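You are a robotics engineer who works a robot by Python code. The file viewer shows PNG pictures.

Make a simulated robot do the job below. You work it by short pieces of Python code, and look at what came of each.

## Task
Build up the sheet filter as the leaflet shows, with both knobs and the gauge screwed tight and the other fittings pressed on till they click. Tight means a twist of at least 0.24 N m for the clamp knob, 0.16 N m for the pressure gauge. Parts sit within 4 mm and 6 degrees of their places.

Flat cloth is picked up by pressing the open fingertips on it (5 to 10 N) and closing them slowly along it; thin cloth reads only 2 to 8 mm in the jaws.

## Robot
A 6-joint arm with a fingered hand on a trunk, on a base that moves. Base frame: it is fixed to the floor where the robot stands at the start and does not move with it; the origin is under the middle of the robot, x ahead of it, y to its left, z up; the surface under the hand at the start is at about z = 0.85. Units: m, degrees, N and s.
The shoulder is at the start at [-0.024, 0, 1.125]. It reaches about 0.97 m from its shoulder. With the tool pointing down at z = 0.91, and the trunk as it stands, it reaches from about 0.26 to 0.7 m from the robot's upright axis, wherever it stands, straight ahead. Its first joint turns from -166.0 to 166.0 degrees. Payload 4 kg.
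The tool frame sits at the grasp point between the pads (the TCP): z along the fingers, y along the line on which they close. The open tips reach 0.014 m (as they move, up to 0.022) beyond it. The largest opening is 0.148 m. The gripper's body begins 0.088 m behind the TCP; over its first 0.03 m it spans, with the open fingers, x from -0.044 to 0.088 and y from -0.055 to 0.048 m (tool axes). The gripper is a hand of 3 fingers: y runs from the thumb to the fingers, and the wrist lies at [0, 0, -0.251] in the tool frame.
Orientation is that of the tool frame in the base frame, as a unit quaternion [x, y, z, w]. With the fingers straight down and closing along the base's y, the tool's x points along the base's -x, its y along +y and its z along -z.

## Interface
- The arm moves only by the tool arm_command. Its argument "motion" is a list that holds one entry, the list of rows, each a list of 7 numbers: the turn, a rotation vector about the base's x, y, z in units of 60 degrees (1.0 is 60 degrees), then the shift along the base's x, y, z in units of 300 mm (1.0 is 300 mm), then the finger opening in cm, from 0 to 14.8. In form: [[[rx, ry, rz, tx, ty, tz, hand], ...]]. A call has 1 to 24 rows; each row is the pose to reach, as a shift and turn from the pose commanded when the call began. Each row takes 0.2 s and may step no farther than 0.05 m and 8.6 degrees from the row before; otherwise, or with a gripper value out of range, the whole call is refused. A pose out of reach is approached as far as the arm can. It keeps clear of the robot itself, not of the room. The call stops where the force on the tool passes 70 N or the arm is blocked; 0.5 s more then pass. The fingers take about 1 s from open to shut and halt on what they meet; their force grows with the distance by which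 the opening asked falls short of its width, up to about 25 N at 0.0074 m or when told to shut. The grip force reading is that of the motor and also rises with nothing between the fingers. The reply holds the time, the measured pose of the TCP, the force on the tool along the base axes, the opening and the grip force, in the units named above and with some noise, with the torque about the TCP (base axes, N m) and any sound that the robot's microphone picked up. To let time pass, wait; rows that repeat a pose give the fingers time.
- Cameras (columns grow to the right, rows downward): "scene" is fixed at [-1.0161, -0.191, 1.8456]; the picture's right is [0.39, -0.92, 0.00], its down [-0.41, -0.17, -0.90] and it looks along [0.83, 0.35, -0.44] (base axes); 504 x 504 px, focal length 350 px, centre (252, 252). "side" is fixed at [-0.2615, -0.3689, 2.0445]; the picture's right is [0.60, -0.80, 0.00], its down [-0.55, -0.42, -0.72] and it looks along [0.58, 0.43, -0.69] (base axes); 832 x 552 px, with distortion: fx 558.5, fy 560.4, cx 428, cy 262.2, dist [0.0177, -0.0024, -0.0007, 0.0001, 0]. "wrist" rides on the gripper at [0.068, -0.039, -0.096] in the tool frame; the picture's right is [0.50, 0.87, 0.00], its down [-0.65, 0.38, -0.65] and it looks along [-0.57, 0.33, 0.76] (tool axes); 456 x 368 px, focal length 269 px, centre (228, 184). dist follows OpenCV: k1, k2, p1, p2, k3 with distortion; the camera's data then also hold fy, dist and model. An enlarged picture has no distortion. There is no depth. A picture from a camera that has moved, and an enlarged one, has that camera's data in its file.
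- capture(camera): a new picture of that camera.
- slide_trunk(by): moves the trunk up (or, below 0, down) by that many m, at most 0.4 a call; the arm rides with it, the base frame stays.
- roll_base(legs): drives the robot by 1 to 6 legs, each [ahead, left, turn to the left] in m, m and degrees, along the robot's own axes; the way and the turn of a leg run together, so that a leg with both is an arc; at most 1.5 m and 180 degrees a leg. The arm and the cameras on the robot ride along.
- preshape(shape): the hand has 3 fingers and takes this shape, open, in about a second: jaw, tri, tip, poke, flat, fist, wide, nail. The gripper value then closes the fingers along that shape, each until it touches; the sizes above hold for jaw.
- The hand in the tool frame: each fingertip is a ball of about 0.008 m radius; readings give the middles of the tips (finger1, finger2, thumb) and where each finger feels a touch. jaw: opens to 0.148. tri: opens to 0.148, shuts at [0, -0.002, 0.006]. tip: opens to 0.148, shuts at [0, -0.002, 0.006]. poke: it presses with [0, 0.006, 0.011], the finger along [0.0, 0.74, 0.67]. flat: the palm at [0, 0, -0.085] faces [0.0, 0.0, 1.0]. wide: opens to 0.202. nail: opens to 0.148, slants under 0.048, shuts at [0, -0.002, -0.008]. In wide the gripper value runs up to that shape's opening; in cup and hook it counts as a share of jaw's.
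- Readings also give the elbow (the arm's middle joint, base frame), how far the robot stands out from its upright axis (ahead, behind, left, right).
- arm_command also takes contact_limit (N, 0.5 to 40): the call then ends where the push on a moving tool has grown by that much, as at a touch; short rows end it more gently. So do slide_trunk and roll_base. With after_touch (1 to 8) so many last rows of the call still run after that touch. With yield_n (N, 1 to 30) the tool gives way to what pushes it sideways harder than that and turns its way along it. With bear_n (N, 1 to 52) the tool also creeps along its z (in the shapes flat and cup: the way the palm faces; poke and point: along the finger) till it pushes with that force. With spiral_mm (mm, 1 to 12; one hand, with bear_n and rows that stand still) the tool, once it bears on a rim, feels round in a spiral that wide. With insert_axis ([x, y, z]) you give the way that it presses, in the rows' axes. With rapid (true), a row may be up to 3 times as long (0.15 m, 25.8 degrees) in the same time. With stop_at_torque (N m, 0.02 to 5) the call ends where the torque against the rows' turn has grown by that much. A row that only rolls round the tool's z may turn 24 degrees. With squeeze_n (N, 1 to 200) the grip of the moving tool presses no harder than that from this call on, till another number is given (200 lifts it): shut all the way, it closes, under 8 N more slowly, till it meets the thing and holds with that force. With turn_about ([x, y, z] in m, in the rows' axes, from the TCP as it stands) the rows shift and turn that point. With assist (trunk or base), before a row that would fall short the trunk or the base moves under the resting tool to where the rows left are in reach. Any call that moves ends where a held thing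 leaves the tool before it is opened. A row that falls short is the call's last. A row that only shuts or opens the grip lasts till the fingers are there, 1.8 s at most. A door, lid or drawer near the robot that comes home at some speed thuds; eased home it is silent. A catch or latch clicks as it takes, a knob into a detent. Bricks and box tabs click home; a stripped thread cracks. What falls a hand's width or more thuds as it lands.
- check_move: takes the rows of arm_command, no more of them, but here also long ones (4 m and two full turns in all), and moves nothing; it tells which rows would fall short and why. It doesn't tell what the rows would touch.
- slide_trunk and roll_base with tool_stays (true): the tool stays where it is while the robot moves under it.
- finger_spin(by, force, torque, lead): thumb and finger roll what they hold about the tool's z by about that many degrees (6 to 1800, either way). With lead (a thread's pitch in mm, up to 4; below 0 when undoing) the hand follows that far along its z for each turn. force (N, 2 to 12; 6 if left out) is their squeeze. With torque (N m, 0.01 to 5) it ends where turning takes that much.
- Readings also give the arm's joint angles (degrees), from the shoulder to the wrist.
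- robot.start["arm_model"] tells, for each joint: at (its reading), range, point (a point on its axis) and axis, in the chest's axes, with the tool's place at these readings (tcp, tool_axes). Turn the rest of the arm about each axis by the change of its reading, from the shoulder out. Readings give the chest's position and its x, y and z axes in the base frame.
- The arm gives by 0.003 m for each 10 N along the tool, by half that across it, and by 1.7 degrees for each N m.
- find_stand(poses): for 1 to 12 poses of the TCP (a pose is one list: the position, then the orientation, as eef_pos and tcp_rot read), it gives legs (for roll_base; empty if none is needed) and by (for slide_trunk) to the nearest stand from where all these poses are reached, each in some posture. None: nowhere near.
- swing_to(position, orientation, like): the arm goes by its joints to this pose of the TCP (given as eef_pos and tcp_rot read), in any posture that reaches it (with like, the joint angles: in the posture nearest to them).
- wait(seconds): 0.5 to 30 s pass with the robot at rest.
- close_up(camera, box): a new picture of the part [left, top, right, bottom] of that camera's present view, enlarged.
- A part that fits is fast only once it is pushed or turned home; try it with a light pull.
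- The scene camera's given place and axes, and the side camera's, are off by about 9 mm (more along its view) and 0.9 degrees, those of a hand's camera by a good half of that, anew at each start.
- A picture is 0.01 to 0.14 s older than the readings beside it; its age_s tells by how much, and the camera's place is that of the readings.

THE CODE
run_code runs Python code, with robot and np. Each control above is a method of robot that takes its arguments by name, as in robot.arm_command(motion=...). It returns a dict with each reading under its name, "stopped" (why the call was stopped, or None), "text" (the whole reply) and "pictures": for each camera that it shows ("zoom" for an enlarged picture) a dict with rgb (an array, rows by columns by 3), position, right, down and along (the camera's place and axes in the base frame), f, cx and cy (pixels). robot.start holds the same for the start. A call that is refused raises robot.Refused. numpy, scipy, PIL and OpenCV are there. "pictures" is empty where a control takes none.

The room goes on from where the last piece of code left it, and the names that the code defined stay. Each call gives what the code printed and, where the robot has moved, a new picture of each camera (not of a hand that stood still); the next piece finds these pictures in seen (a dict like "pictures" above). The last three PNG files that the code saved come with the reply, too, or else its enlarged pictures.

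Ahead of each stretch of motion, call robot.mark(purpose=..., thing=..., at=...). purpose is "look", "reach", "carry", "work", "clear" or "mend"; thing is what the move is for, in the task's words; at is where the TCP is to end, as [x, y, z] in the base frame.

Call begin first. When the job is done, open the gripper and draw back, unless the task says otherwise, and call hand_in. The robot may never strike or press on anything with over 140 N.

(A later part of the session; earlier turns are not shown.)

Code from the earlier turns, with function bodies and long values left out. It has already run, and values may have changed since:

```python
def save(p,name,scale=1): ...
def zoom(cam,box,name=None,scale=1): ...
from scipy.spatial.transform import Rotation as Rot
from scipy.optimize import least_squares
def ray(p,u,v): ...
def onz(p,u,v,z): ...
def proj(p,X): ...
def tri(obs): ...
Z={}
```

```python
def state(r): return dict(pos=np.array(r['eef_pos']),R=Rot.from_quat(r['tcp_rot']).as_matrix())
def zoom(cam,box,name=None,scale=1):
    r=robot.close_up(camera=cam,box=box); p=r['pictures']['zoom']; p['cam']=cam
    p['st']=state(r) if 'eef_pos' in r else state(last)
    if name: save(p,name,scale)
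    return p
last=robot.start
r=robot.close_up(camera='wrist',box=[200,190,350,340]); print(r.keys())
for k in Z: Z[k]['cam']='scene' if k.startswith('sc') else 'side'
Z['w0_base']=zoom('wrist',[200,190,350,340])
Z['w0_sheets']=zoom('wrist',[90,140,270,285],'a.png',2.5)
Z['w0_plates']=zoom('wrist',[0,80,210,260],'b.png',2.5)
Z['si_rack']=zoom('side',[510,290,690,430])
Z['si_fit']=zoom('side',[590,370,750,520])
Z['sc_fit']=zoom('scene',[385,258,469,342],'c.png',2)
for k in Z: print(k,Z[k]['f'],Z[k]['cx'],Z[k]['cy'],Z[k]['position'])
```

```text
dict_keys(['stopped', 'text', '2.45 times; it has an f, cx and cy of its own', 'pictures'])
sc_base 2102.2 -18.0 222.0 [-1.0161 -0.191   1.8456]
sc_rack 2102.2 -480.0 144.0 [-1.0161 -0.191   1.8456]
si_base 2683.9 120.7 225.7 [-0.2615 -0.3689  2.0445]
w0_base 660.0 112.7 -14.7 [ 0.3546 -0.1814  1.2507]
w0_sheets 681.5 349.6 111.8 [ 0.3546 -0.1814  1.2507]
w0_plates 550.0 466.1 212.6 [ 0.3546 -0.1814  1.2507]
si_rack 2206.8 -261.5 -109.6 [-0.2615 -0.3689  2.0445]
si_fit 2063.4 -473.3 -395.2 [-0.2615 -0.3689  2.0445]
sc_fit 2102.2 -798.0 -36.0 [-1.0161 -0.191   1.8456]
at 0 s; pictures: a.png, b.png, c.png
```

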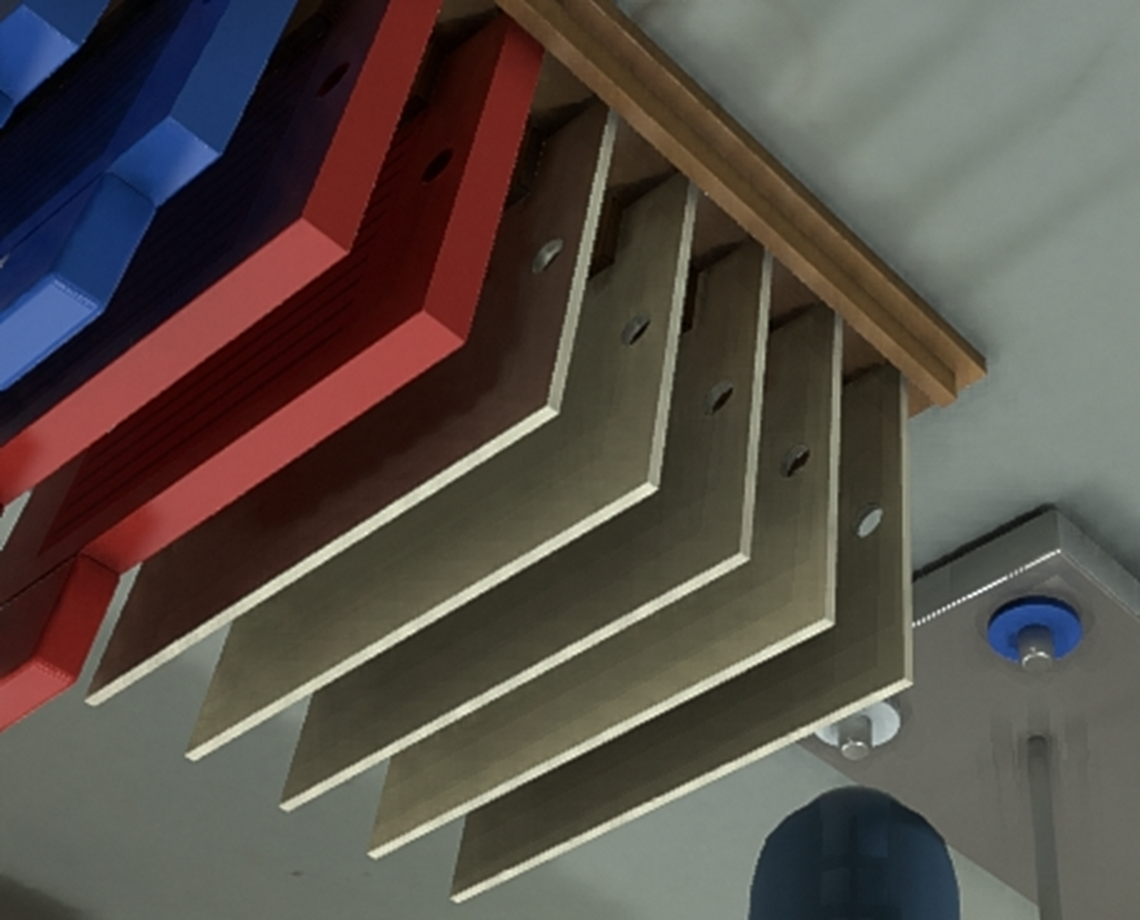

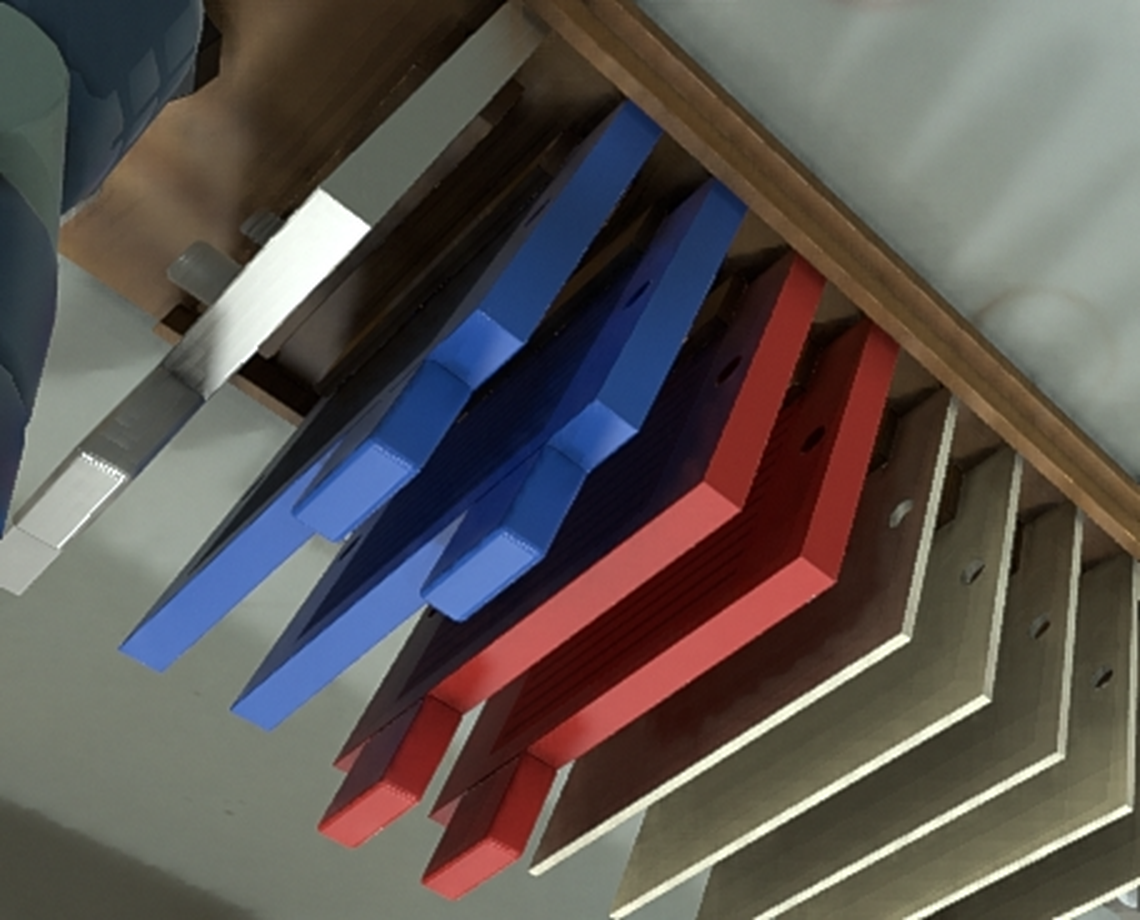

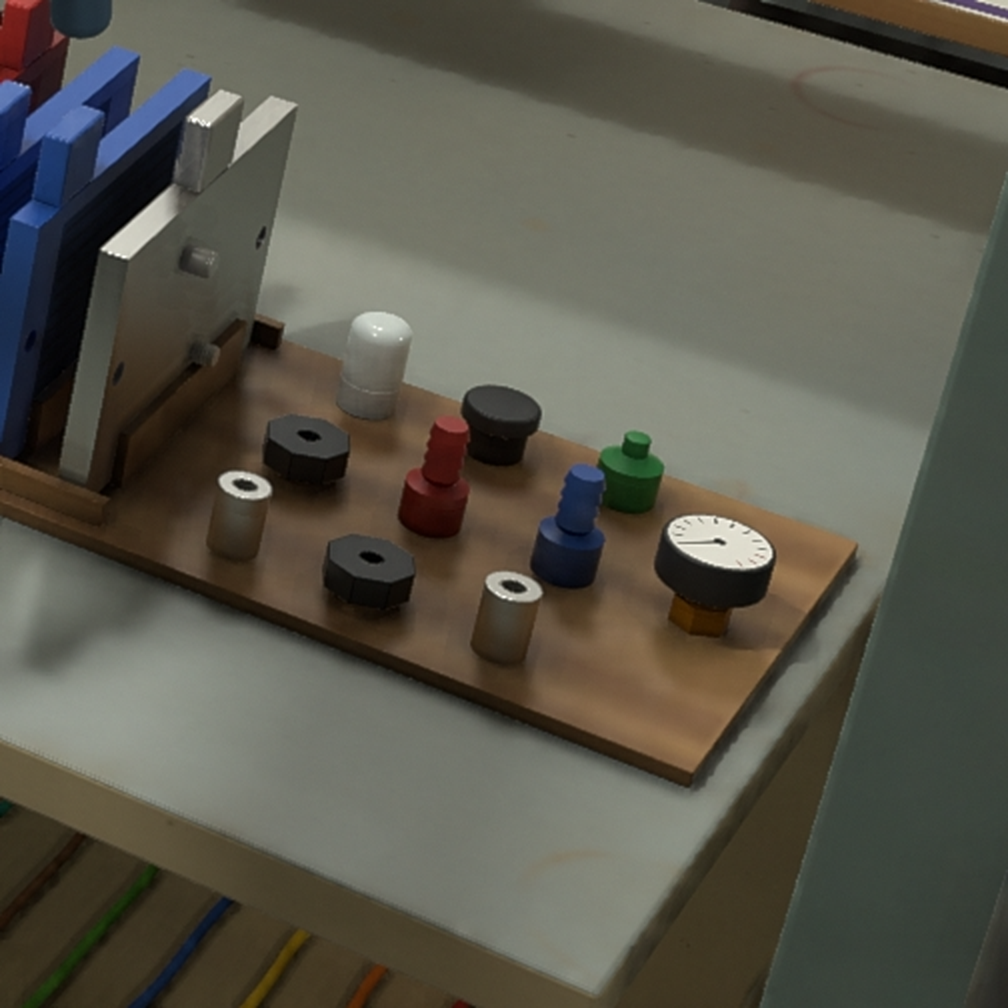

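```python
OBS=[]  # (pic key, point name, u, v, sigma px)
def ob(k,s,d,sig=2.0):
    for n,(u,v) in d.items():
        OBS[:]=[o for o in OBS if not(o[0]==k and o[1]==n)]
        OBS.append((k,n,u/s,v/s,sig/s))
ob('w0_sheets',2.5,dict(S5n=(553,411),S5f=(90,702),S4n=(653,486),S4f=(190,757),S3n=(744,557),S3f=(284,808),S2n=(829,623),S2f=(373,855),S1n=(908,683),S1f=(455,900),
  S5h=(547,256),S4h=(636,329),S3h=(719,398),S2h=(795,460),S1h=(868,520),R1np=(464,342),R1nm=(424,309),R2np=(349,252),R2nm=(304,217),sblue=(1037,659),swhite=(854,748)))
ob('sc_rack',2,dict(S1n=(119,392),S1f=(307,266),S2n=(181,415),S3n=(246,436),S3f=(431,305),S4n=(311,460),S4f=(494,325),S5n=(378,484),S5f=(559,346),
  S1h=(122,501),S2h=(184,525),S3h=(248,547),S4h=(312,571),S5h=(377,596),R1np=(434,505),R1nm=(460,513),R2np=(503,527),R2nm=(529,535),B1np=(577,550),B1nm=(603,558),B2np=(648,577),B2nm=(673,585),Hnp=(737,608),Hnm=(763,617),
  B1fp=(752,407),B1fm=(776,414),B2fp=(823,430),B2fm=(847,437),Hfp=(909,456),Hfm=(934,463),Hh1=(754,732),Hh2=(897,598),B2h=(667,699),B1h=(594,673),R2h=(523,648),R1h=(455,624),slv1=(881,845),knob1=(945,796)))
ob('si_rack',1.5,dict(S1n=(188,110),S3f=(577,48),S4f=(627,93),S5f=(679,138),B1fp=(836,272),B1fm=(857,291),B2fp=(895,322),B2fm=(916,342),Hfp=(967,385),Hfm=(988,405),Hnp=(663,575),Hnm=(682,597),B2np=(592,507),B2nm=(611,529),R1np=(425,345),
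  Hh1=(673,669),Hh2=(926,506),B2h=(604,601),R1h=(445,439),knob1=(883,746),slv1=(766,811)))
ob('w0_plates',2.5,dict(R1np=(836,581),R1nm=(803,555),R2np=(741,510),R2nm=(705,481),B1np=(637,431),B1nm=(598,400),B2np=(522,343),B2nm=(480,309),Hnp=(371,226),Hnm=(321,188),B1fp=(272,731),B1fm=(230,709),B2fp=(163,672),B2fm=(118,648),R1h=(813,439),R2h=(729,369),B1h=(638,293)))
ob('w0_base',2,dict(rodL=(552,687),rodR=(371,576),footL=(513,452),footR=(351,327),sblue=(351,265),sred=(638,494),swhite=(209,328),sblack=(506,537),bFR=(371,181),bFL=(703,465)))
ob('sc_base',2,dict(rodL=(556,277),footL=(546,488),sred=(411,458),sblack=(504,405),bFL=(335,491)))
ob('si_base',1.5,dict(rodL=(529,95),sred=(364,243),sblack=(508,177),bFR=(718,709),bFL=(272,260)))
ob('si_fit',1,dict(slv1=(248,216),slv2=(380,350),knob1=(322,172),knob2=(307,290),red=(399,212),blue=(466,276),green=(534,237),black=(461,178),gauge=(534,352),white=(404,100),brdFR=(441,515),brdBR=(660,341)),1.2)
ob('sc_fit',2,dict(slv1=(245,485),slv2=(514,586),knob1=(309,436),knob2=(372,557),red=(451,425),blue=(586,472),green=(637,438),black=(502,404),gauge=(719,541),white=(381,322),brdFR=(692,773),brdBR=(858,542),Hnp=(101,251),Hnm=(126,259),Hfp=(273,97),Hfm=(298,104)))
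CAL={'side':np.zeros(6),'scene':np.zeros(6),'wrist':np.zeros(6)}
def corr(p,c=None):
    c=CAL[p['cam']] if c is None else c
    q=dict(p); A=np.stack([p['right'],p['down'],p['along']],1)
    U,_,Vt=np.linalg.svd(A);A=U@Vt
    q['position']=np.array(p['position'])+A@c[:3]
    A2=A@Rot.from_rotvec(c[3:]).as_matrix()
    q['right'],q['down'],q['along']=A2.T
    return q
P={}
EXTRA=[]  # functions of P -> residual list (already weighted)
def BA(verbose=True,show=None):
    names=sorted(set(o[1] for o in OBS))
    for n in names:
        if n not in P:
            oo=[(corr(Z[o[0]]),o[2],o[3]) for o in OBS if o[1]==n]
            org=np.array([q[0]['position'] for q in oo])
            if np.ptp(org,axis=0).max()>0.03: P[n]=tri(oo)[0]
            else: P[n]=onz(*oo[0],0.9)
    idx={n:i for i,n in enumerate(names)}
    cams=['side','scene','wrist']
    x0=np.concatenate([CAL[c] for c in cams]+[P[n] for n in names])
    keys=sorted(set(o[0] for o in OBS))
    G={k:(np.array([idx[o[1]] for o in OBS if o[0]==k]),np.array([o[2:4] for o in OBS if o[0]==k]),np.array([o[4] for o in OBS if o[0]==k])) for k in keys}
    def f(x,split=False):
        C={c:x[6*i:6*i+6] for i,c in enumerate(cams)};X=x[18:].reshape(-1,3);res=[];D={}
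        for k in keys:
            i,uv,s=G[k]; e=(proj(corr(Z[k],C[Z[k]['cam']]),X[i])-uv)/s[:,None]; res.append(e.ravel());D[k]=e
        if split: return D
        for c in cams:
            m=0.6 if c=='wrist' else 1
            res.append(C[c]/(m*np.array([.005,.005,.009,.009,.009,.009])))
        res.append((X-X0).ravel()/1.0)
        PP={n:X[idx[n]] for n in names}
        for e in EXTRA: res.append(np.atleast_1d(e(PP)).ravel())
        return np.concatenate(res)
    X0=x0[18:].reshape(-1,3).copy()
    s=least_squares(f,x0,loss='soft_l1',f_scale=2.0,x_scale=0.01,max_nfev=40)
    for i,c in enumerate(cams): CAL[c]=s.x[6*i:6*i+6]
    for n in names: P[n]=s.x[18+3*idx[n]:21+3*idx[n]]
    cov=np.linalg.pinv(s.jac.T@s.jac); sd=np.sqrt(np.diag(cov))
    if verbose:
        for i,c in enumerate(cams): print(c,CAL[c][:3]*1000,np.degrees(CAL[c][3:]),'sd',np.round(sd[6*i:6*i+3]*1000,1),np.round(np.degrees(sd[6*i+3:6*i+6]),2))
        D=f(s.x,True)
        for k in keys:
            bad=[(names[i],np.round(e,1).tolist()) for i,e in zip(G[k][0],D[k]) if np.abs(e).max()>2.5]
            print(k,'rms %.2f'%np.sqrt((D[k]**2).mean()),bad)
        for n in (names if show is None else show): print(n,P[n],np.round(sd[18+3*idx[n]:21+3*idx[n]]*1000,1))
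EXTRA.append(lambda P:[(P[a][2]-P[b][2])/0.0002 for a,b in [('rodL','rodR'),('footL','footR'),('sblue','sred'),('swhite','sred'),('sblack','sred'),('bFR','bFL'),('footL','bFL'),('slv1','slv2'),('knob1','knob2'),('brdFR','brdBR'),('red','blue')]])
EXTRA.append(lambda P:np.r_[P['rodL'][:2]-P['footL'][:2],P['rodR'][:2]-P['footR'][:2]]/0.0002)
BA()
```

```text
side [-1.7847 -6.9473  8.583 ] [0.3434 0.1401 0.6666] sd [4.1 5.1 6. ] [0.25 0.24 0.27]
scene [ 1.0324  0.5843 -2.2   ] [-0.1444  0.0917 -0.219 ] sd [4.3 4.4 7.6] [0.2  0.22 0.26]
wrist [  7.8798  -5.8445 -11.2545] [-0.052  -0.4628  0.0301] sd [5.  4.3 8. ] [0.24 0.26 0.24]
sc_base rms 7.26 [('rodL', [-1.9, 19.2]), ('footL', [-2.4, -10.2]), ('bFL', [1.3, -6.2])]
sc_fit rms 1.45 [('brdFR', [-1.5, -6.1])]
sc_rack rms 2.07 [('S1f', [-3.0, 0.7]), ('S2n', [-4.1, 0.4]), ('S3f', [8.1, -1.8]), ('S4f', [7.7, -1.7]), ('S5n', [-0.9, 2.5]), ('S5f', [6.2, -1.4]), ('S1h', [-3.2, 0.5]), ('R1nm', [0.1, 2.7]), ('R2np', [1.1, 2.9])]
si_base rms 4.80 [('rodL', [-0.0, 15.0])]
si_fit rms 1.04 [('brdFR', [0.7, 3.3])]
si_rack rms 2.45 [('S1n', [2.8, -2.6]), ('B1fp', [-2.6, -2.5]), ('B1fm', [-2.8, -2.7]), ('B2fp', [-1.4, -3.4]), ('B2fm', [-1.7, -3.8]), ('Hfp', [-4.5, -0.3]), ('Hfm', [-5.3, -0.5]), ('Hnp', [1.0, -3.5]), ('Hnm', [1.4, -4.4]), ('B2np', [1.6, -3.3]), ('B2nm', [1.3, -4.4]), ('R1np', [4.3, -3.0]), ('R1h', [2.7, -2.1]), ('slv1', [-0.1, 3.3])]
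w0_base rms 16.21 [('rodL', [-6.6, -34.2]), ('rodR', [-1.2, 16.3]), ('footR', [2.6, 59.4]), ('sred', [0.1, -8.5]), ('sblack', [3.1, -7.4]), ('bFR', [1.8, -7.8]), ('bFL', [2.7, -4.5])]
w0_plates rms 0.77 []
w0_sheets rms 0.94 [('S1n', [2.3, -2.8])]
B1fm [ 0.6969 -0.2608  1.0154] [9.4 6.  8.4]
B1fp [ 0.7022 -0.2506  1.0144] [9.4 6.  8.4]
B1h [ 0.5712 -0.2084  0.9466] [8.1 5.8 8.5]
B1nm [ 0.5584 -0.2033  1.0061] [8.  5.7 8.1]
B1np [ 0.5644 -0.1934  1.0041] [8.1 5.7 8.2]
B2fm [ 0.6897 -0.2887  1.013 ] [9.  6.  8.2]
B2fp [ 0.6954 -0.2788  1.0118] [9.  6.  8.3]
B2h [ 0.5445 -0.2363  0.9589] [8.1 5.7 8.4]
B2nm [ 0.5434 -0.2302  1.0094] [7.8 5.6 7.9]
B2np [ 0.5484 -0.2209  1.0083] [7.8 5.7 7.9]
Hfm [ 0.6627 -0.3212  1.0232] [9.4 5.9 8.4]
Hfp [ 0.6692 -0.3119  1.0212] [9.4 5.9 8.4]
Hh1 [ 0.532  -0.2695  0.959 ] [8.  5.7 8.4]
Hh2 [ 0.6552 -0.3188  0.9639] [9.2 6.  8.8]
Hnm [ 0.5315 -0.2635  1.0086] [7.6 5.6 7.8]
Hnp [ 0.5363 -0.254   1.0075] [7.7 5.6 7.8]
R1h [ 0.5915 -0.1522  0.9467] [8.3 5.9 8.4]
R1nm [ 0.5889 -0.1466  0.9967] [8.5 5.8 8.5]
R1np [ 0.586  -0.1372  1.0033] [8.2 5.8 8.1]
R2h [ 0.5851 -0.1803  0.9434] [8.3 5.9 8.6]
R2nm [ 0.5732 -0.1754  1.0014] [8.4 5.7 8.5]
R2np [ 0.58   -0.1649  0.9988] [8.6 5.8 8.7]
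S1f [ 0.8412 -0.0504  0.9783] [15.7  7.2 10.8]
S1h [ 0.6646 -0.001   0.9326] [9.1 6.6 8.9]
S1n [0.6419 0.0004 1.0003] [8.6 6.3 8.2]
S2f [ 0.9664 -0.0525  0.8995] [855.9 175.1 486.7]
S2h [ 0.6529 -0.0307  0.9328] [8.9 6.4 8.8]
S2n [ 0.646  -0.0221  0.9896] [9.2 6.5 8.6]
S3f [ 0.7493 -0.1209  1.0169] [9.9 6.2 8.5]
S3h [ 0.6393 -0.0604  0.9354] [8.7 6.3 8.8]
S3n [ 0.6315 -0.0529  0.992 ] [8.9 6.3 8.5]
S4f [ 0.7362 -0.1482  1.0186] [9.6 6.1 8.4]
S4h [ 0.6267 -0.0898  0.9364] [8.6 6.1 8.7]
S4n [ 0.619  -0.0823  0.9925] [8.7 6.1 8.5]
S5f [ 0.7257 -0.1749  1.0184] [9.5 6.1 8.4]
S5h [ 0.615  -0.1187  0.9369] [8.6 6.1 8.8]
S5n [ 0.6069 -0.1116  0.9934] [8.6 6.  8.5]
bFL [0.7819 0.3628 0.8933] [10.   8.4  9.4]
bFR [0.676  0.0794 0.8935] [9.  6.7 9.4]
black [ 0.6111 -0.4137  0.9339] [9. 6. 9.]
blue [ 0.5342 -0.4362  0.9546] [8.2 5.9 8.6]
brdBR [ 0.5879 -0.5415  0.9162] [9.2 6.3 9.3]
brdFR [ 0.4129 -0.4742  0.9161] [7.8 5.8 9.3]
footL [0.8344 0.2728 0.8932] [10.4  8.   9.4]
footR [0.8674 0.1962 0.8932] [47.5 32.   9.4]
gauge [ 0.5149 -0.4819  0.9484] [8.3 6.  8.8]
green [ 0.5918 -0.4602  0.9414] [8.9 6.1 9. ]
knob1 [ 0.5734 -0.3448  0.9236] [8.4 5.9 8.6]
knob2 [ 0.4928 -0.3671  0.9236] [7.9 5.8 8.6]
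red [ 0.5512 -0.3906  0.9546] [8.3 5.8 8.6]
rodL [0.8345 0.2728 0.9775] [10.4  8.  14.7]
rodR [0.8674 0.1963 0.9773] [47.5 32.1 14.7]
sblack [0.8784 0.3055 0.9025] [10.7  8.2  9.4]
sblue [0.7277 0.101  0.9025] [9.4 7.  9.4]
slv1 [ 0.5125 -0.3207  0.9328] [7.9 5.7 8.5]
slv2 [ 0.4765 -0.4137  0.9328] [7.7 5.8 8.5]
sred [0.8056 0.3324 0.9025] [10.1  8.2  9.4]
swhite [0.8036 0.0722 0.9025] [10.2  6.9  9.4]
white [ 0.6334 -0.3669  0.9478] [9.1 6.  8.9]
at 0 s; pictures: none, as the robot has not moved
```

```python
import inspect,time
def BA(verbose=True,show=None,robust=False):
    names=sorted(set(o[1] for o in OBS))
    for n in names:
        if n not in P:
            oo=[(corr(Z[o[0]]),o[2],o[3]) for o in OBS if o[1]==n]
            org=np.array([q[0]['position'] for q in oo])
            if np.ptp(org,axis=0).max()>0.03: P[n]=tri(oo)[0]
            else: P[n]=onz(*oo[0],0.9)
    idx={n:i for i,n in enumerate(names)}
    cams=['side','scene','wrist']
    x0=np.concatenate([CAL[c] for c in cams]+[P[n] for n in names])
    keys=sorted(set(o[0] for o in OBS))
    G={k:(np.array([idx[o[1]] for o in OBS if o[0]==k]),np.array([o[2:4] for o in OBS if o[0]==k]),np.array([o[4] for o in OBS if o[0]==k])) for k in keys}
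    X0=x0[18:].reshape(-1,3).copy()
    def f(x,split=False):
        C={c:x[6*i:6*i+6] for i,c in enumerate(cams)};X=x[18:].reshape(-1,3);res=[];D={}
        for k in keys:
            i,uv,s=G[k]; e=(proj(corr(Z[k],C[Z[k]['cam']]),X[i])-uv)/s[:,None]; res.append(e.ravel());D[k]=e
        if split: return D
        for c in cams:
            m=0.6 if c=='wrist' else 1
            res.append(C[c]/(m*np.array([.005,.005,.009,.009,.009,.009])))
        res.append((X-X0).ravel()/1.0)
        PP={n:X[idx[n]] for n in names}
        for e in EXTRA: res.append(np.atleast_1d(e(PP)).ravel())
        return np.concatenate(res)
    x=x0.copy()
    for it in range(8):
        r=f(x); J=np.empty((len(r),len(x)))
        for j in range(len(x)):
            y=x.copy();y[j]+=1e-6;J[:,j]=(f(y)-r)/1e-6
        w=np.ones(len(r)) if (it<2 or not robust) else 1/np.sqrt(np.maximum(1,np.abs(r)/2))
        Jw=J*w[:,None]; H=Jw.T@Jw; dx=-np.linalg.solve(H,Jw.T@(r*w)); x=x+dx
        if np.abs(dx).max()<3e-5 and it>=2: break
    for i,c in enumerate(cams): CAL[c]=x[6*i:6*i+6]
    for n in names: P[n]=x[18+3*idx[n]:21+3*idx[n]]
    sd=np.sqrt(np.diag(np.linalg.inv(H)))
    if verbose:
        for i,c in enumerate(cams): print(c,CAL[c][:3]*1000,np.degrees(CAL[c][3:]),'sd',np.round(sd[6*i:6*i+3]*1000,1),np.round(np.degrees(sd[6*i+3:6*i+6]),2))
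        D=f(x,True)
        for k in keys:
            bad=[(names[i],np.round(e,1).tolist()) for i,e in zip(G[k][0],D[k]) if np.abs(e).max()>2.5]
            print(k,'rms %.2f'%np.sqrt((D[k]**2).mean()),bad)
        for n in (names if show is None else show): print(n,P[n],np.round(sd[18+3*idx[n]:21+3*idx[n]]*1000,1))
P={}
for c in CAL: CAL[c]=np.zeros(6)
t=time.time();BA();print(time.time()-t)
```

```text
side [-1.8445 -1.8229  5.5038] [0.8008 0.3152 0.0498] sd [3.5 3.7 5.2] [0.19 0.18 0.22]
scene [ 2.608  -2.8158 -5.5093] [0.171  0.056  1.1235] sd [4.1 4.  7.2] [0.16 0.17 0.2 ]
wrist [ 0.1587 -1.2575  1.7197] [-0.0903  0.0019 -0.2252] sd [2.8 2.7 5. ] [0.19 0.18 0.2 ]
sc_base rms 0.40 []
sc_fit rms 0.41 []
sc_rack rms 0.32 []
si_base rms 0.62 []
si_fit rms 0.36 []
si_rack rms 0.39 []
w0_base rms 0.67 []
w0_plates rms 0.26 []
w0_sheets rms 0.26 []
B1fm [ 0.7331 -0.262   0.9936] [5.8 3.7 5.5]
B1fp [ 0.7394 -0.2514  0.992 ] [5.9 3.7 5.5]
B1h [ 0.5881 -0.2066  0.9351] [5.  3.5 5.7]
B1nm [ 0.5752 -0.2018  0.9955] [5.  3.5 5.4]
B1np [ 0.5803 -0.1918  0.9945] [5.1 3.5 5.5]
B2fm [ 0.7223 -0.2907  0.9933] [5.7 3.7 5.5]
B2fp [ 0.7291 -0.2804  0.9914] [5.8 3.7 5.5]
B2h [ 0.5777 -0.2352  0.935 ] [5.2 3.5 5.7]
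B2nm [ 0.5653 -0.2302  0.9939] [4.8 3.4 5.3]
B2np [ 0.5705 -0.2204  0.993 ] [4.9 3.4 5.3]
Hfm [ 0.7075 -0.3247  0.9948] [5.9 3.6 5.6]
Hfp [ 0.7132 -0.315   0.9935] [6.  3.7 5.6]
Hh1 [ 0.5659 -0.2693  0.9337] [5.2 3.5 5.7]
Hh2 [ 0.699  -0.3204  0.9336] [6.1 3.7 6. ]
Hnm [ 0.553  -0.2643  0.9931] [4.7 3.4 5.2]
Hnp [ 0.5581 -0.2545  0.9919] [4.7 3.4 5.2]
R1h [ 0.6129 -0.1495  0.9326] [5.2 3.6 5.7]
R1nm [ 0.5997 -0.1449  0.9923] [5.1 3.6 5.5]
R1np [ 0.605  -0.1342  0.9914] [5.1 3.6 5.5]
R2h [ 0.6001 -0.1781  0.9342] [5.1 3.6 5.7]
R2nm [ 0.5872 -0.1734  0.994 ] [5.  3.5 5.5]
R2np [ 0.5926 -0.163   0.9928] [5.1 3.5 5.5]
S1f [ 0.8127 -0.0564  0.9937] [8.  4.3 6.3]
S1h [ 0.6685 -0.0019  0.9339] [5.5 4.1 5.8]
S1n [0.6575 0.0036 0.9932] [5.3 4.  5.4]
S2f [ 0.966  -0.0496  0.8999] [853.8 183.9 487.1]
S2h [ 0.6584 -0.0305  0.9328] [5.4 4.  5.8]
S2n [ 0.6472 -0.0248  0.9924] [5.3 3.9 5.5]
S3f [ 0.7908 -0.1138  0.9936] [6.4 4.  5.7]
S3h [ 0.6465 -0.0594  0.934 ] [5.4 3.9 5.8]
S3n [ 0.6348 -0.054   0.9933] [5.3 3.8 5.5]
S4f [ 0.7784 -0.1424  0.9943] [6.3 3.9 5.7]
S4h [ 0.6358 -0.0881  0.9334] [5.3 3.8 5.8]
S4n [ 0.6241 -0.0823  0.9926] [5.3 3.7 5.5]
S5f [ 0.7674 -0.1709  0.9941] [6.2 3.8 5.7]
S5h [ 0.6258 -0.1165  0.9322] [5.3 3.7 5.8]
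S5n [ 0.6142 -0.1107  0.9919] [5.3 3.7 5.5]
bFL [0.7977 0.3688 0.8905] [6.2 5.7 6.3]
bFR [0.6925 0.0833 0.8905] [5.5 4.3 6.3]
black [ 0.6571 -0.4185  0.8982] [6.  3.7 6.1]
blue [ 0.5749 -0.4416  0.9212] [5.3 3.6 5.7]
brdBR [ 0.6377 -0.552   0.8743] [5.8 4.  6. ]
brdFR [ 0.4541 -0.4813  0.8742] [4.8 3.7 6. ]
footL [0.8359 0.2705 0.8905] [6.3 5.2 6.3]
footR [0.7853 0.1358 0.8905] [6.  4.7 6.3]
gauge [ 0.5577 -0.4893  0.9117] [5.4 3.7 5.9]
green [ 0.6387 -0.467   0.9038] [5.9 3.8 6.1]
knob1 [ 0.6128 -0.3466  0.8929] [5.3 3.6 5.8]
knob2 [ 0.5294 -0.3695  0.8929] [4.9 3.5 5.8]
red [ 0.5928 -0.3945  0.9212] [5.3 3.6 5.7]
rodL [0.8359 0.2705 1.0066] [6.3 5.2 5.7]
rodR [0.7853 0.1358 1.0066] [6.  4.7 5.7]
sblack [0.8912 0.3087 0.9049] [6.8 5.6 6.3]
sblue [0.7293 0.0975 0.9049] [5.7 4.5 6.3]
slv1 [ 0.5494 -0.3216  0.9028] [5.  3.5 5.6]
slv2 [ 0.5115 -0.4178  0.9028] [4.9 3.6 5.6]
sred [0.8175 0.3356 0.9049] [6.4 5.6 6.3]
swhite [0.8029 0.0697 0.9049] [6.2 4.5 6.3]
white [ 0.6782 -0.37    0.9149] [6.  3.7 6.1]
0.8080170154571533
at 0 s; pictures: none, as the robot has not moved
```

```python
d=P['rodL']-P['rodR']; print('rods',np.linalg.norm(d),np.degrees(np.arctan2(d[1],d[0]))-90)
d=P['sred']-P['sblue']; print('studs',np.linalg.norm(d),np.degrees(np.arctan2(d[1],d[0]))-90)
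for a,b in [('S1n','S1f'),('S3n','S3f'),('S4n','S4f'),('S5n','S5f'),('Hnm','Hfm'),('Hh1','Hh2'),('B1nm','B1fm'),('brdFR','brdBR')]:
    d=P[b]-P[a]; print(a,np.linalg.norm(d),np.degrees(np.arctan2(d[1],d[0])))
TH=np.radians(-21)
RT=Rot.from_euler('z',TH).as_matrix()
def T(p): return RT.T@np.array(p)
def W(p): return RT@np.array(p)
print('table FL',T(onz(corr(Z['sc_base']),107/2,630/2,0.868)),'FR',T(onz(corr(Z['sc_fit']),603/2,995/2,0.868)))
for n in sorted(P): print(n,T(P[n]),end=' | ')
print()
sc=dict(robot.start['pictures']['scene']); sc['cam']='scene'; sc=corr(sc)
for uv in [(413,478),(470,504),(401,462),(283,500),(325,503),(150,326)]: print(uv,T(onz(sc,*uv,0.0)),onz(sc,*uv,0.0))
p=zoom('scene',[220,230,504,504],'a.png',2)
```

```text
rods 0.14393584697869477 -20.57593891356977
studs 0.253874757031721 -20.31943671401477
S1n 0.1664644982671185 -21.128364188753356
S3n 0.167045610009923 -20.95706613191049
S4n 0.1655526676856792 -21.287898019004814
S5n 0.16466375525551943 -21.43162807547623
Hnm 0.16591341610195498 -21.37328744445245
Hh1 0.14257671227203741 -21.010267197109894
B1nm 0.16893452019476637 -20.86620662261732
brdFR 0.1967240387819091 -21.03698363503645
table FL [0.4564 0.6459 0.868 ] FR [ 0.4553 -0.3032  0.868 ]
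B1fm [0.7783 0.0181 0.9936] | B1fp [0.7804 0.0303 0.992 ] | B1h [0.6231 0.0179 0.9351] | B1nm [0.6094 0.0177 0.9955] | B1np [0.6105 0.0289 0.9945] | B2fm [ 0.7785 -0.0125  0.9933] | B2fp [ 0.7812 -0.0005  0.9914] | B2h [ 0.6237 -0.0126  0.935 ] | B2nm [ 0.6103 -0.0123  0.9939] | B2np [ 0.6116 -0.0013  0.993 ] | Hfm [ 0.7769 -0.0496  0.9948] | Hfp [ 0.7787 -0.0385  0.9935] | Hh1 [ 0.6248 -0.0486  0.9337] | Hh2 [ 0.7674 -0.0487  0.9336] | Hnm [ 0.611  -0.0485  0.9931] | Hnp [ 0.6123 -0.0376  0.9919] | R1h [0.6258 0.0801 0.9326] | R1nm [0.6118 0.0797 0.9923] | R1np [0.6129 0.0915 0.9914] | R2h [0.624  0.0488 0.9342] | R2nm [0.6104 0.0486 0.994 ] | R2np [0.6116 0.0602 0.9928] | S1f [0.7789 0.2386 0.9937] | S1h [0.6248 0.2378 0.9339] | S1n [0.6125 0.239  0.9932] | S2f [0.9196 0.2999 0.8999] | S2h [0.6256 0.2075 0.9328] | S2n [0.6131 0.2088 0.9924] | S3f [0.7791 0.1772 0.9936] | S3h [0.6248 0.1762 0.934 ] | S3n [0.612  0.1771 0.9933] | S4f [0.7777 0.146  0.9943] | S4h [0.6251 0.1456 0.9334] | S4n [0.6122 0.1468 0.9926] | S5f [0.7777 0.1155 0.9941] | S5h [0.626  0.1155 0.9322] | S5n [0.6131 0.1167 0.9919] | bFL [0.6125 0.6301 0.8905] | bFR [0.6167 0.3259 0.8905] | black [ 0.7634 -0.1552  0.8982] | blue [ 0.695  -0.2062  0.9212] | brdBR [ 0.7932 -0.2867  0.8743] | brdFR [ 0.5965 -0.2866  0.8742] | footL [0.6834 0.5521 0.8905] | footR [0.6845 0.4082 0.8905] | gauge [ 0.696  -0.257   0.9117] | green [ 0.7636 -0.2071  0.9038] | knob1 [ 0.6964 -0.104   0.8929] | knob2 [ 0.6267 -0.1553  0.8929] | red [ 0.6948 -0.1558  0.9212] | rodL [0.6834 0.5521 1.0066] | rodR [0.6845 0.4082 1.0066] | sblack [0.7213 0.6076 0.9049] | sblue [0.646  0.3524 0.9049] | slv1 [ 0.6282 -0.1034  0.9028] | slv2 [ 0.6273 -0.2067  0.9028] | sred [0.643  0.6062 0.9049] | swhite [0.7246 0.3528 0.9049] | white [ 0.7657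 -0.1023  0.9149] | 
(413, 478) [ 0.4672 -0.3668  0.    ] [ 0.3047 -0.5098  0.    ]
(470, 504) [ 0.529 -0.614  0.   ] [ 0.2738 -0.7628  0.    ]
(401, 462) [ 0.5082 -0.2875  0.    ] [ 0.3714 -0.4505  0.    ]
(283, 500) [-0.0687  0.0561  0.    ] [-0.0441  0.077   0.    ]
(325, 503) [ 0.0593 -0.1017  0.    ] [ 0.0189 -0.1162  0.    ]
(150, 326) [0.2332 1.736  0.    ] [0.8399 1.5372 0.    ]
at 0 s; pictures: a.png
```

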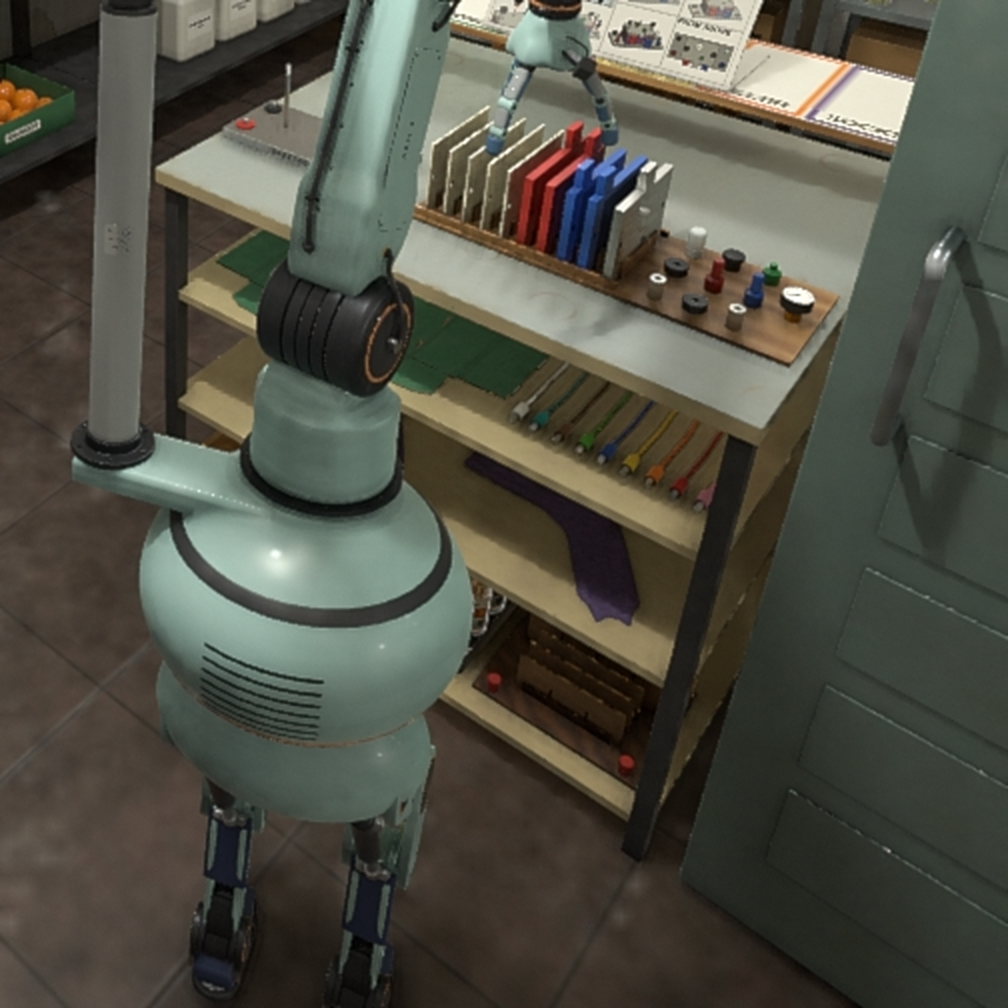

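```python
AM=robot.start['arm_model']
JI=[0,1,3,4,5,6]
JP=np.array(AM['point'])[JI];JA=np.array(AM['axis'])[JI];JA/=np.linalg.norm(JA,axis=1)[:,None];Q0=np.array(AM['at'])[JI];JR=np.array(AM['range'])[JI]
TA=np.array(AM['tool_axes']).T;U_,_,V_=np.linalg.svd(TA);TA=U_@V_
def fk(q,cp,cR,pts=False):
    R=np.eye(3);t=np.zeros(3);L=[]
    for i in range(6):
        L.append(cp+cR@(R@JP[i]+t))
        Ri=Rot.from_rotvec(JA[i]*np.radians(q[i]-Q0[i])).as_matrix()
        t=t+R@(JP[i]-Ri@JP[i]);R=R@Ri
    p=cp+cR@(R@np.array(AM['tcp'])+t)
    return (p,cR@R@TA,L) if pts else (p,cR@R@TA)
def ik(p,R,q0,cp,cR):
    def f(q):
        a,b=fk(q,cp,cR);return np.r_[(a-p)*5,Rot.from_matrix(b@R.T).as_rotvec()]
    s=least_squares(f,np.clip(q0,JR[:,0]+.1,JR[:,1]-.1),bounds=(JR[:,0],JR[:,1]),max_nfev=60);return s.x,np.abs(s.fun).max()
cp0=np.array(robot.start['chest position']);cR0=np.array(robot.start['chest axes']).T
print(fk(Q0,cp0,cR0))
# tool orientations in the bench frame
RD=np.array([[-1,0,0],[0,1,0],[0,0,-1.]])
def rx(a):return Rot.from_euler('x',a,degrees=True).as_matrix()
def ry(a):return Rot.from_euler('y',a,degrees=True).as_matrix()
def rz(a):return Rot.from_euler('z',a,degrees=True).as_matrix()
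FLIP=np.array([[0,0,-1],[1,0,0],[0,-1,0.]])  # rack -> placed
def Rpick(al): return rx(al)@RD
def Rplace(al): return FLIP@Rpick(al)
print(Rpick(20),Rplace(20))
from scipy.spatial.transform import Slerp
def test(su,sv,al,hd=0):
    cp=np.array([su,sv,0])+rz(hd)@cp0;cR=rz(hd)@cR0
    out=[]
    for v in (0.239,-0.044):
        q=Q0.copy()
        q,e=ik(np.array([.695,v,.985]),Rpick(al),q,cp,cR);out.append(('pick',np.round(q),round(e,3)))
        q,e=ik(np.array([.695,v,1.15]),Rpick(al),q,cp,cR);out.append(('up',np.round(q),round(e,3)))
        S=Slerp([0,1],Rot.from_matrix([Rpick(al),Rplace(al)]));mx=0;m5=999
        for s in np.linspace(0,1,13)[1:]:
            q2,e=ik(np.array([.695,v,1.15])*(1-s)+s*np.array([.636,.48,1.06]),S(s).as_matrix(),q,cp,cR);mx=max(mx,np.abs(q2-q).max());q=q2;m5=min(m5,abs(q[4]))
        out.append(('over',np.round(q),round(e,3),round(mx),round(m5)))
        q,e=ik(np.array([.636,.48,.915]),Rplace(al),q,cp,cR);out.append(('down',np.round(q),round(e,3),np.round(fk(q,cp,cR,True)[2][2],2)))
    for p in [(.696,-.257,1.05),(.764,-.207,1.05),(.722,.607,1.05),(.684,.552,1.08)]:
        q,e=ik(np.array(p),RD,Q0,cp,cR);out.append((p,np.round(q),round(e,3)))
    print(su,sv,al)
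    for o in out: print('  ',*o)
test(.2,.175,0);test(.2,.175,20);test(.15,.175,20)
```

```text
(array([ 0.4222, -0.1405,  1.1539]), array([[-1.    , -0.0001,  0.0006],
       [-0.0001,  1.    ,  0.    ],
       [-0.0006,  0.    , -1.    ]]))
[[-1.      0.      0.    ]
 [ 0.      0.9397  0.342 ]
 [ 0.      0.342  -0.9397]] [[ 0.     -0.342   0.9397]
 [-1.      0.      0.    ]
 [ 0.     -0.9397 -0.342 ]]
0.2 0.175 0
   pick [ -7.  24.  97.  -1.  51. -82.] 0.0
   up [ -7.  15.  83.  -1.  75. -82.] 0.0
   over [ -55.   35.  130. -126.   89.  -13.] 0.0 14 51
   down [ -52.   58.  120. -128.   97.   -1.] 0.0 [0.4  0.44 1.26]
   pick [  24.   30.   87.    4.   56. -116.] 0.0
   up [  25.   23.   72.    3.   79. -115.] 0.0
   over [ -55.   35.  130. -126.   89.  -13.] 0.0 23 33
   down [ -52.   58.  120. -128.   97.   -1.] 0.0 [0.4  0.44 1.26]
   (0.696, -0.257, 1.05) [  41.   50.   42.    5.   83. -132.] 0.0
   (0.764, -0.207, 1.05) [  34.   62.   16.    4.   96. -124.] 0.0
   (0.722, 0.607, 1.05) [-40.  57.  27.  -5.  90. -51.] 0.0
   (0.684, 0.552, 1.08) [-38.  38.  59.  -5.  77. -51.] 0.0
0.2 0.175 20
   pick [   3.   25.   98.   26.   53. -109.] 0.0
   up [  3.  15.  85.  21.  74. -99.] 0.0
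   over [ -54.   22.  129. -117.   62.  -26.] 0.0 17 37
   down [ -52.   45.  125. -126.   72.   -8.] 0.0 [0.39 0.4  1.34]
   pick [  31.   38.   77.   22.   71. -131.] 0.0
   up [  32.   30.   62.   21.   92. -124.] 0.0
   over [ -54.   22.  129. -117.   62.  -26.] 0.0 30 25
   down [ -52.   45.  125. -126.   72.   -8.] 0.0 [0.39 0.4  1.34]
   (0.696, -0.257, 1.05) [  41.   50.   42.    5.   83. -132.] 0.0
   (0.764, -0.207, 1.05) [  34.   62.   16.    4.   96. -124.] 0.0
   (0.722, 0.607, 1.05) [-40.  57.  27.  -5.  90. -51.] 0.0
   (0.684, 0.552, 1.08) [-38.  38.  59.  -5.  77. -51.] 0.0
0.15 0.175 20
   pick [   2.   32.   86.   24.   58. -106.] 0.0
   up [  2.  23.  72.  21.  78. -97.] 0.0
   over [ -48.   24.  123. -120.   58.  -29.] 0.0 18 36
   down [ -46.   45.  120. -130.   68.  -12.] 0.0 [0.36 0.39 1.33]
   pick [  29.   45.   63.   22.   77. -126.] 0.0
   up [  30.   40.   44.   21.   99. -119.] 0.0
   over [ -48.   24.  123. -120.   58.  -29.] 0.0 28 24
   down [ -46.   45.  120. -130.   68.  -12.] 0.0 [0.36 0.39 1.33]
   (0.696, -0.257, 1.05) [  39.   64.   12.    5.   96. -128.] 0.026
   (0.764, -0.207, 1.05) [  32.   64.   12.    4.   92. -121.] 0.086
   (0.722, 0.607, 1.05) [-37.  64.  12.  -5.  93. -54.] 0.064
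   (0.684, 0.552, 1.08) [-36.  48.  39.  -4.  87. -54.] 0.0
at 0 s; pictures: none, as the robot has not moved
```

```python
def show(r,full=False):
    global last
    last=r
    R=RT.T@Rot.from_quat(r['tcp_rot']).as_matrix()
    print('t',r['t'],'T',T(r['eef_pos']),'F',np.round(T(r['wrist_force']),1),'M',np.round(T(r['torque']),2),'gap',r['finger_gap'],'gf',r['gripper_force'],'stop',r['stopped'])
    if full: print(r['text'])
robot.mark(purpose='reach',thing='filter sheet',at=W([.643,.034,1.152]).tolist())
r=robot.roll_base(legs=[[0.2506,0.131,-21.2]]);show(r,True)
```

```text
t 6.6 T [0.6373 0.0313 1.1532] F [ 0.2  0.3 -1.1] M [-0.02  0.02 -0.02] gap 0.148 gf 0.0 stop stopped in leg 1: the robot was blocked (the scanner: something stands in the base's way); the commanded pose is now the measured one
t: 6.6
eef_pos: [0.6062, -0.1992, 1.1532]
tcp_rot: [0.178, 0.984, 0.0, 0.001]
wrist_force: [0.3, 0.2, -1.1]
torque: [-0.01, 0.02, -0.02]
finger_gap: 0.148
gripper_force: 0.0
shape: jaw
fingertips: [[0.0713, 0.0403, 0.0062], [-0.0711, 0.0408, 0.0062], [0.0004, -0.0819, 0.0056]]
joint angles: [19.2, 7.0, 0.0, 94.4, 2.6, 71.4, -109.9]
elbow: [0.3445, 0.0184, 1.4781]
trunk travel left (down, up): [-0.275, 0.042]
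robot x, y, heading: [0.2622, 0.0802, -20.5]
stands out: [0.505, 0.278, 0.36, 0.26]
chest position: [0.2093, 0.1013, 1.1301]
chest axes: [[0.9285, -0.3469, -0.1322], [0.35, 0.9367, 0.0], [0.1239, -0.0463, 0.9912]]
stops so far: 1
stopped in leg 1: the robot was blocked (the scanner: something stands in the base's way); the commanded pose is now the measured one
at 7 s; pictures: scene, wrist, side
```

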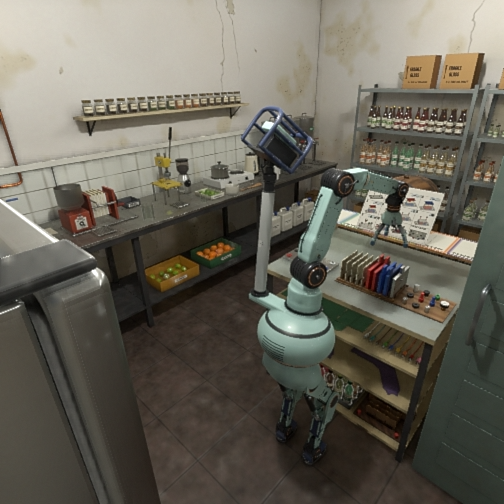

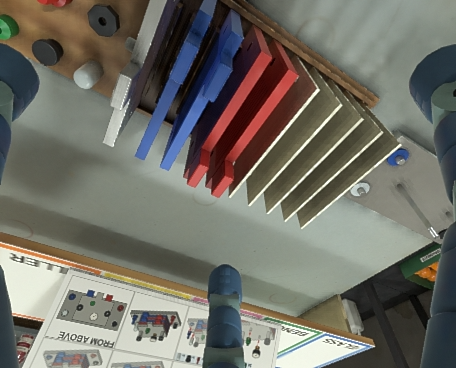

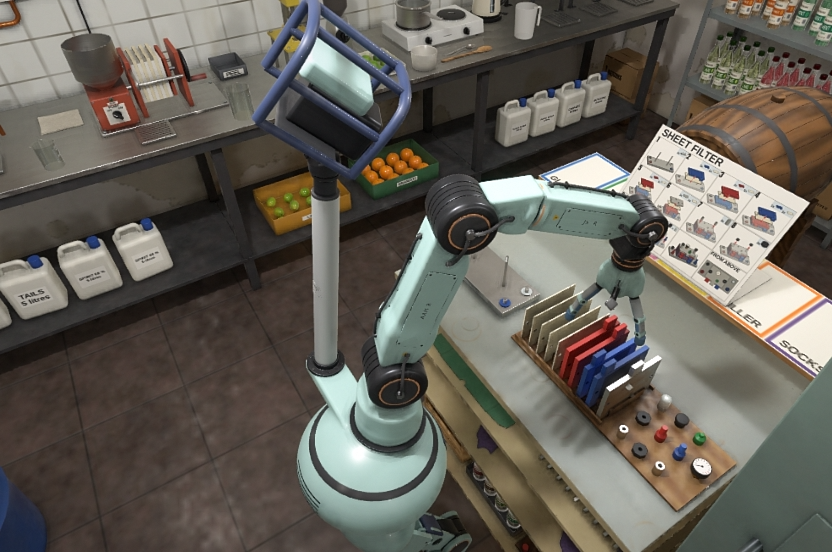

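```python
Z['w1_sheets']=zoom('wrist',[215,50,456,245],'a.png',3)
Z['w1_plates']=zoom('wrist',[0,0,260,210],'b.png',3)
Z['si1_base']=zoom('side',[450,235,589,327],'c.png',1.5)
```

```text
at 7 s; pictures: a.png, b.png, c.png
```

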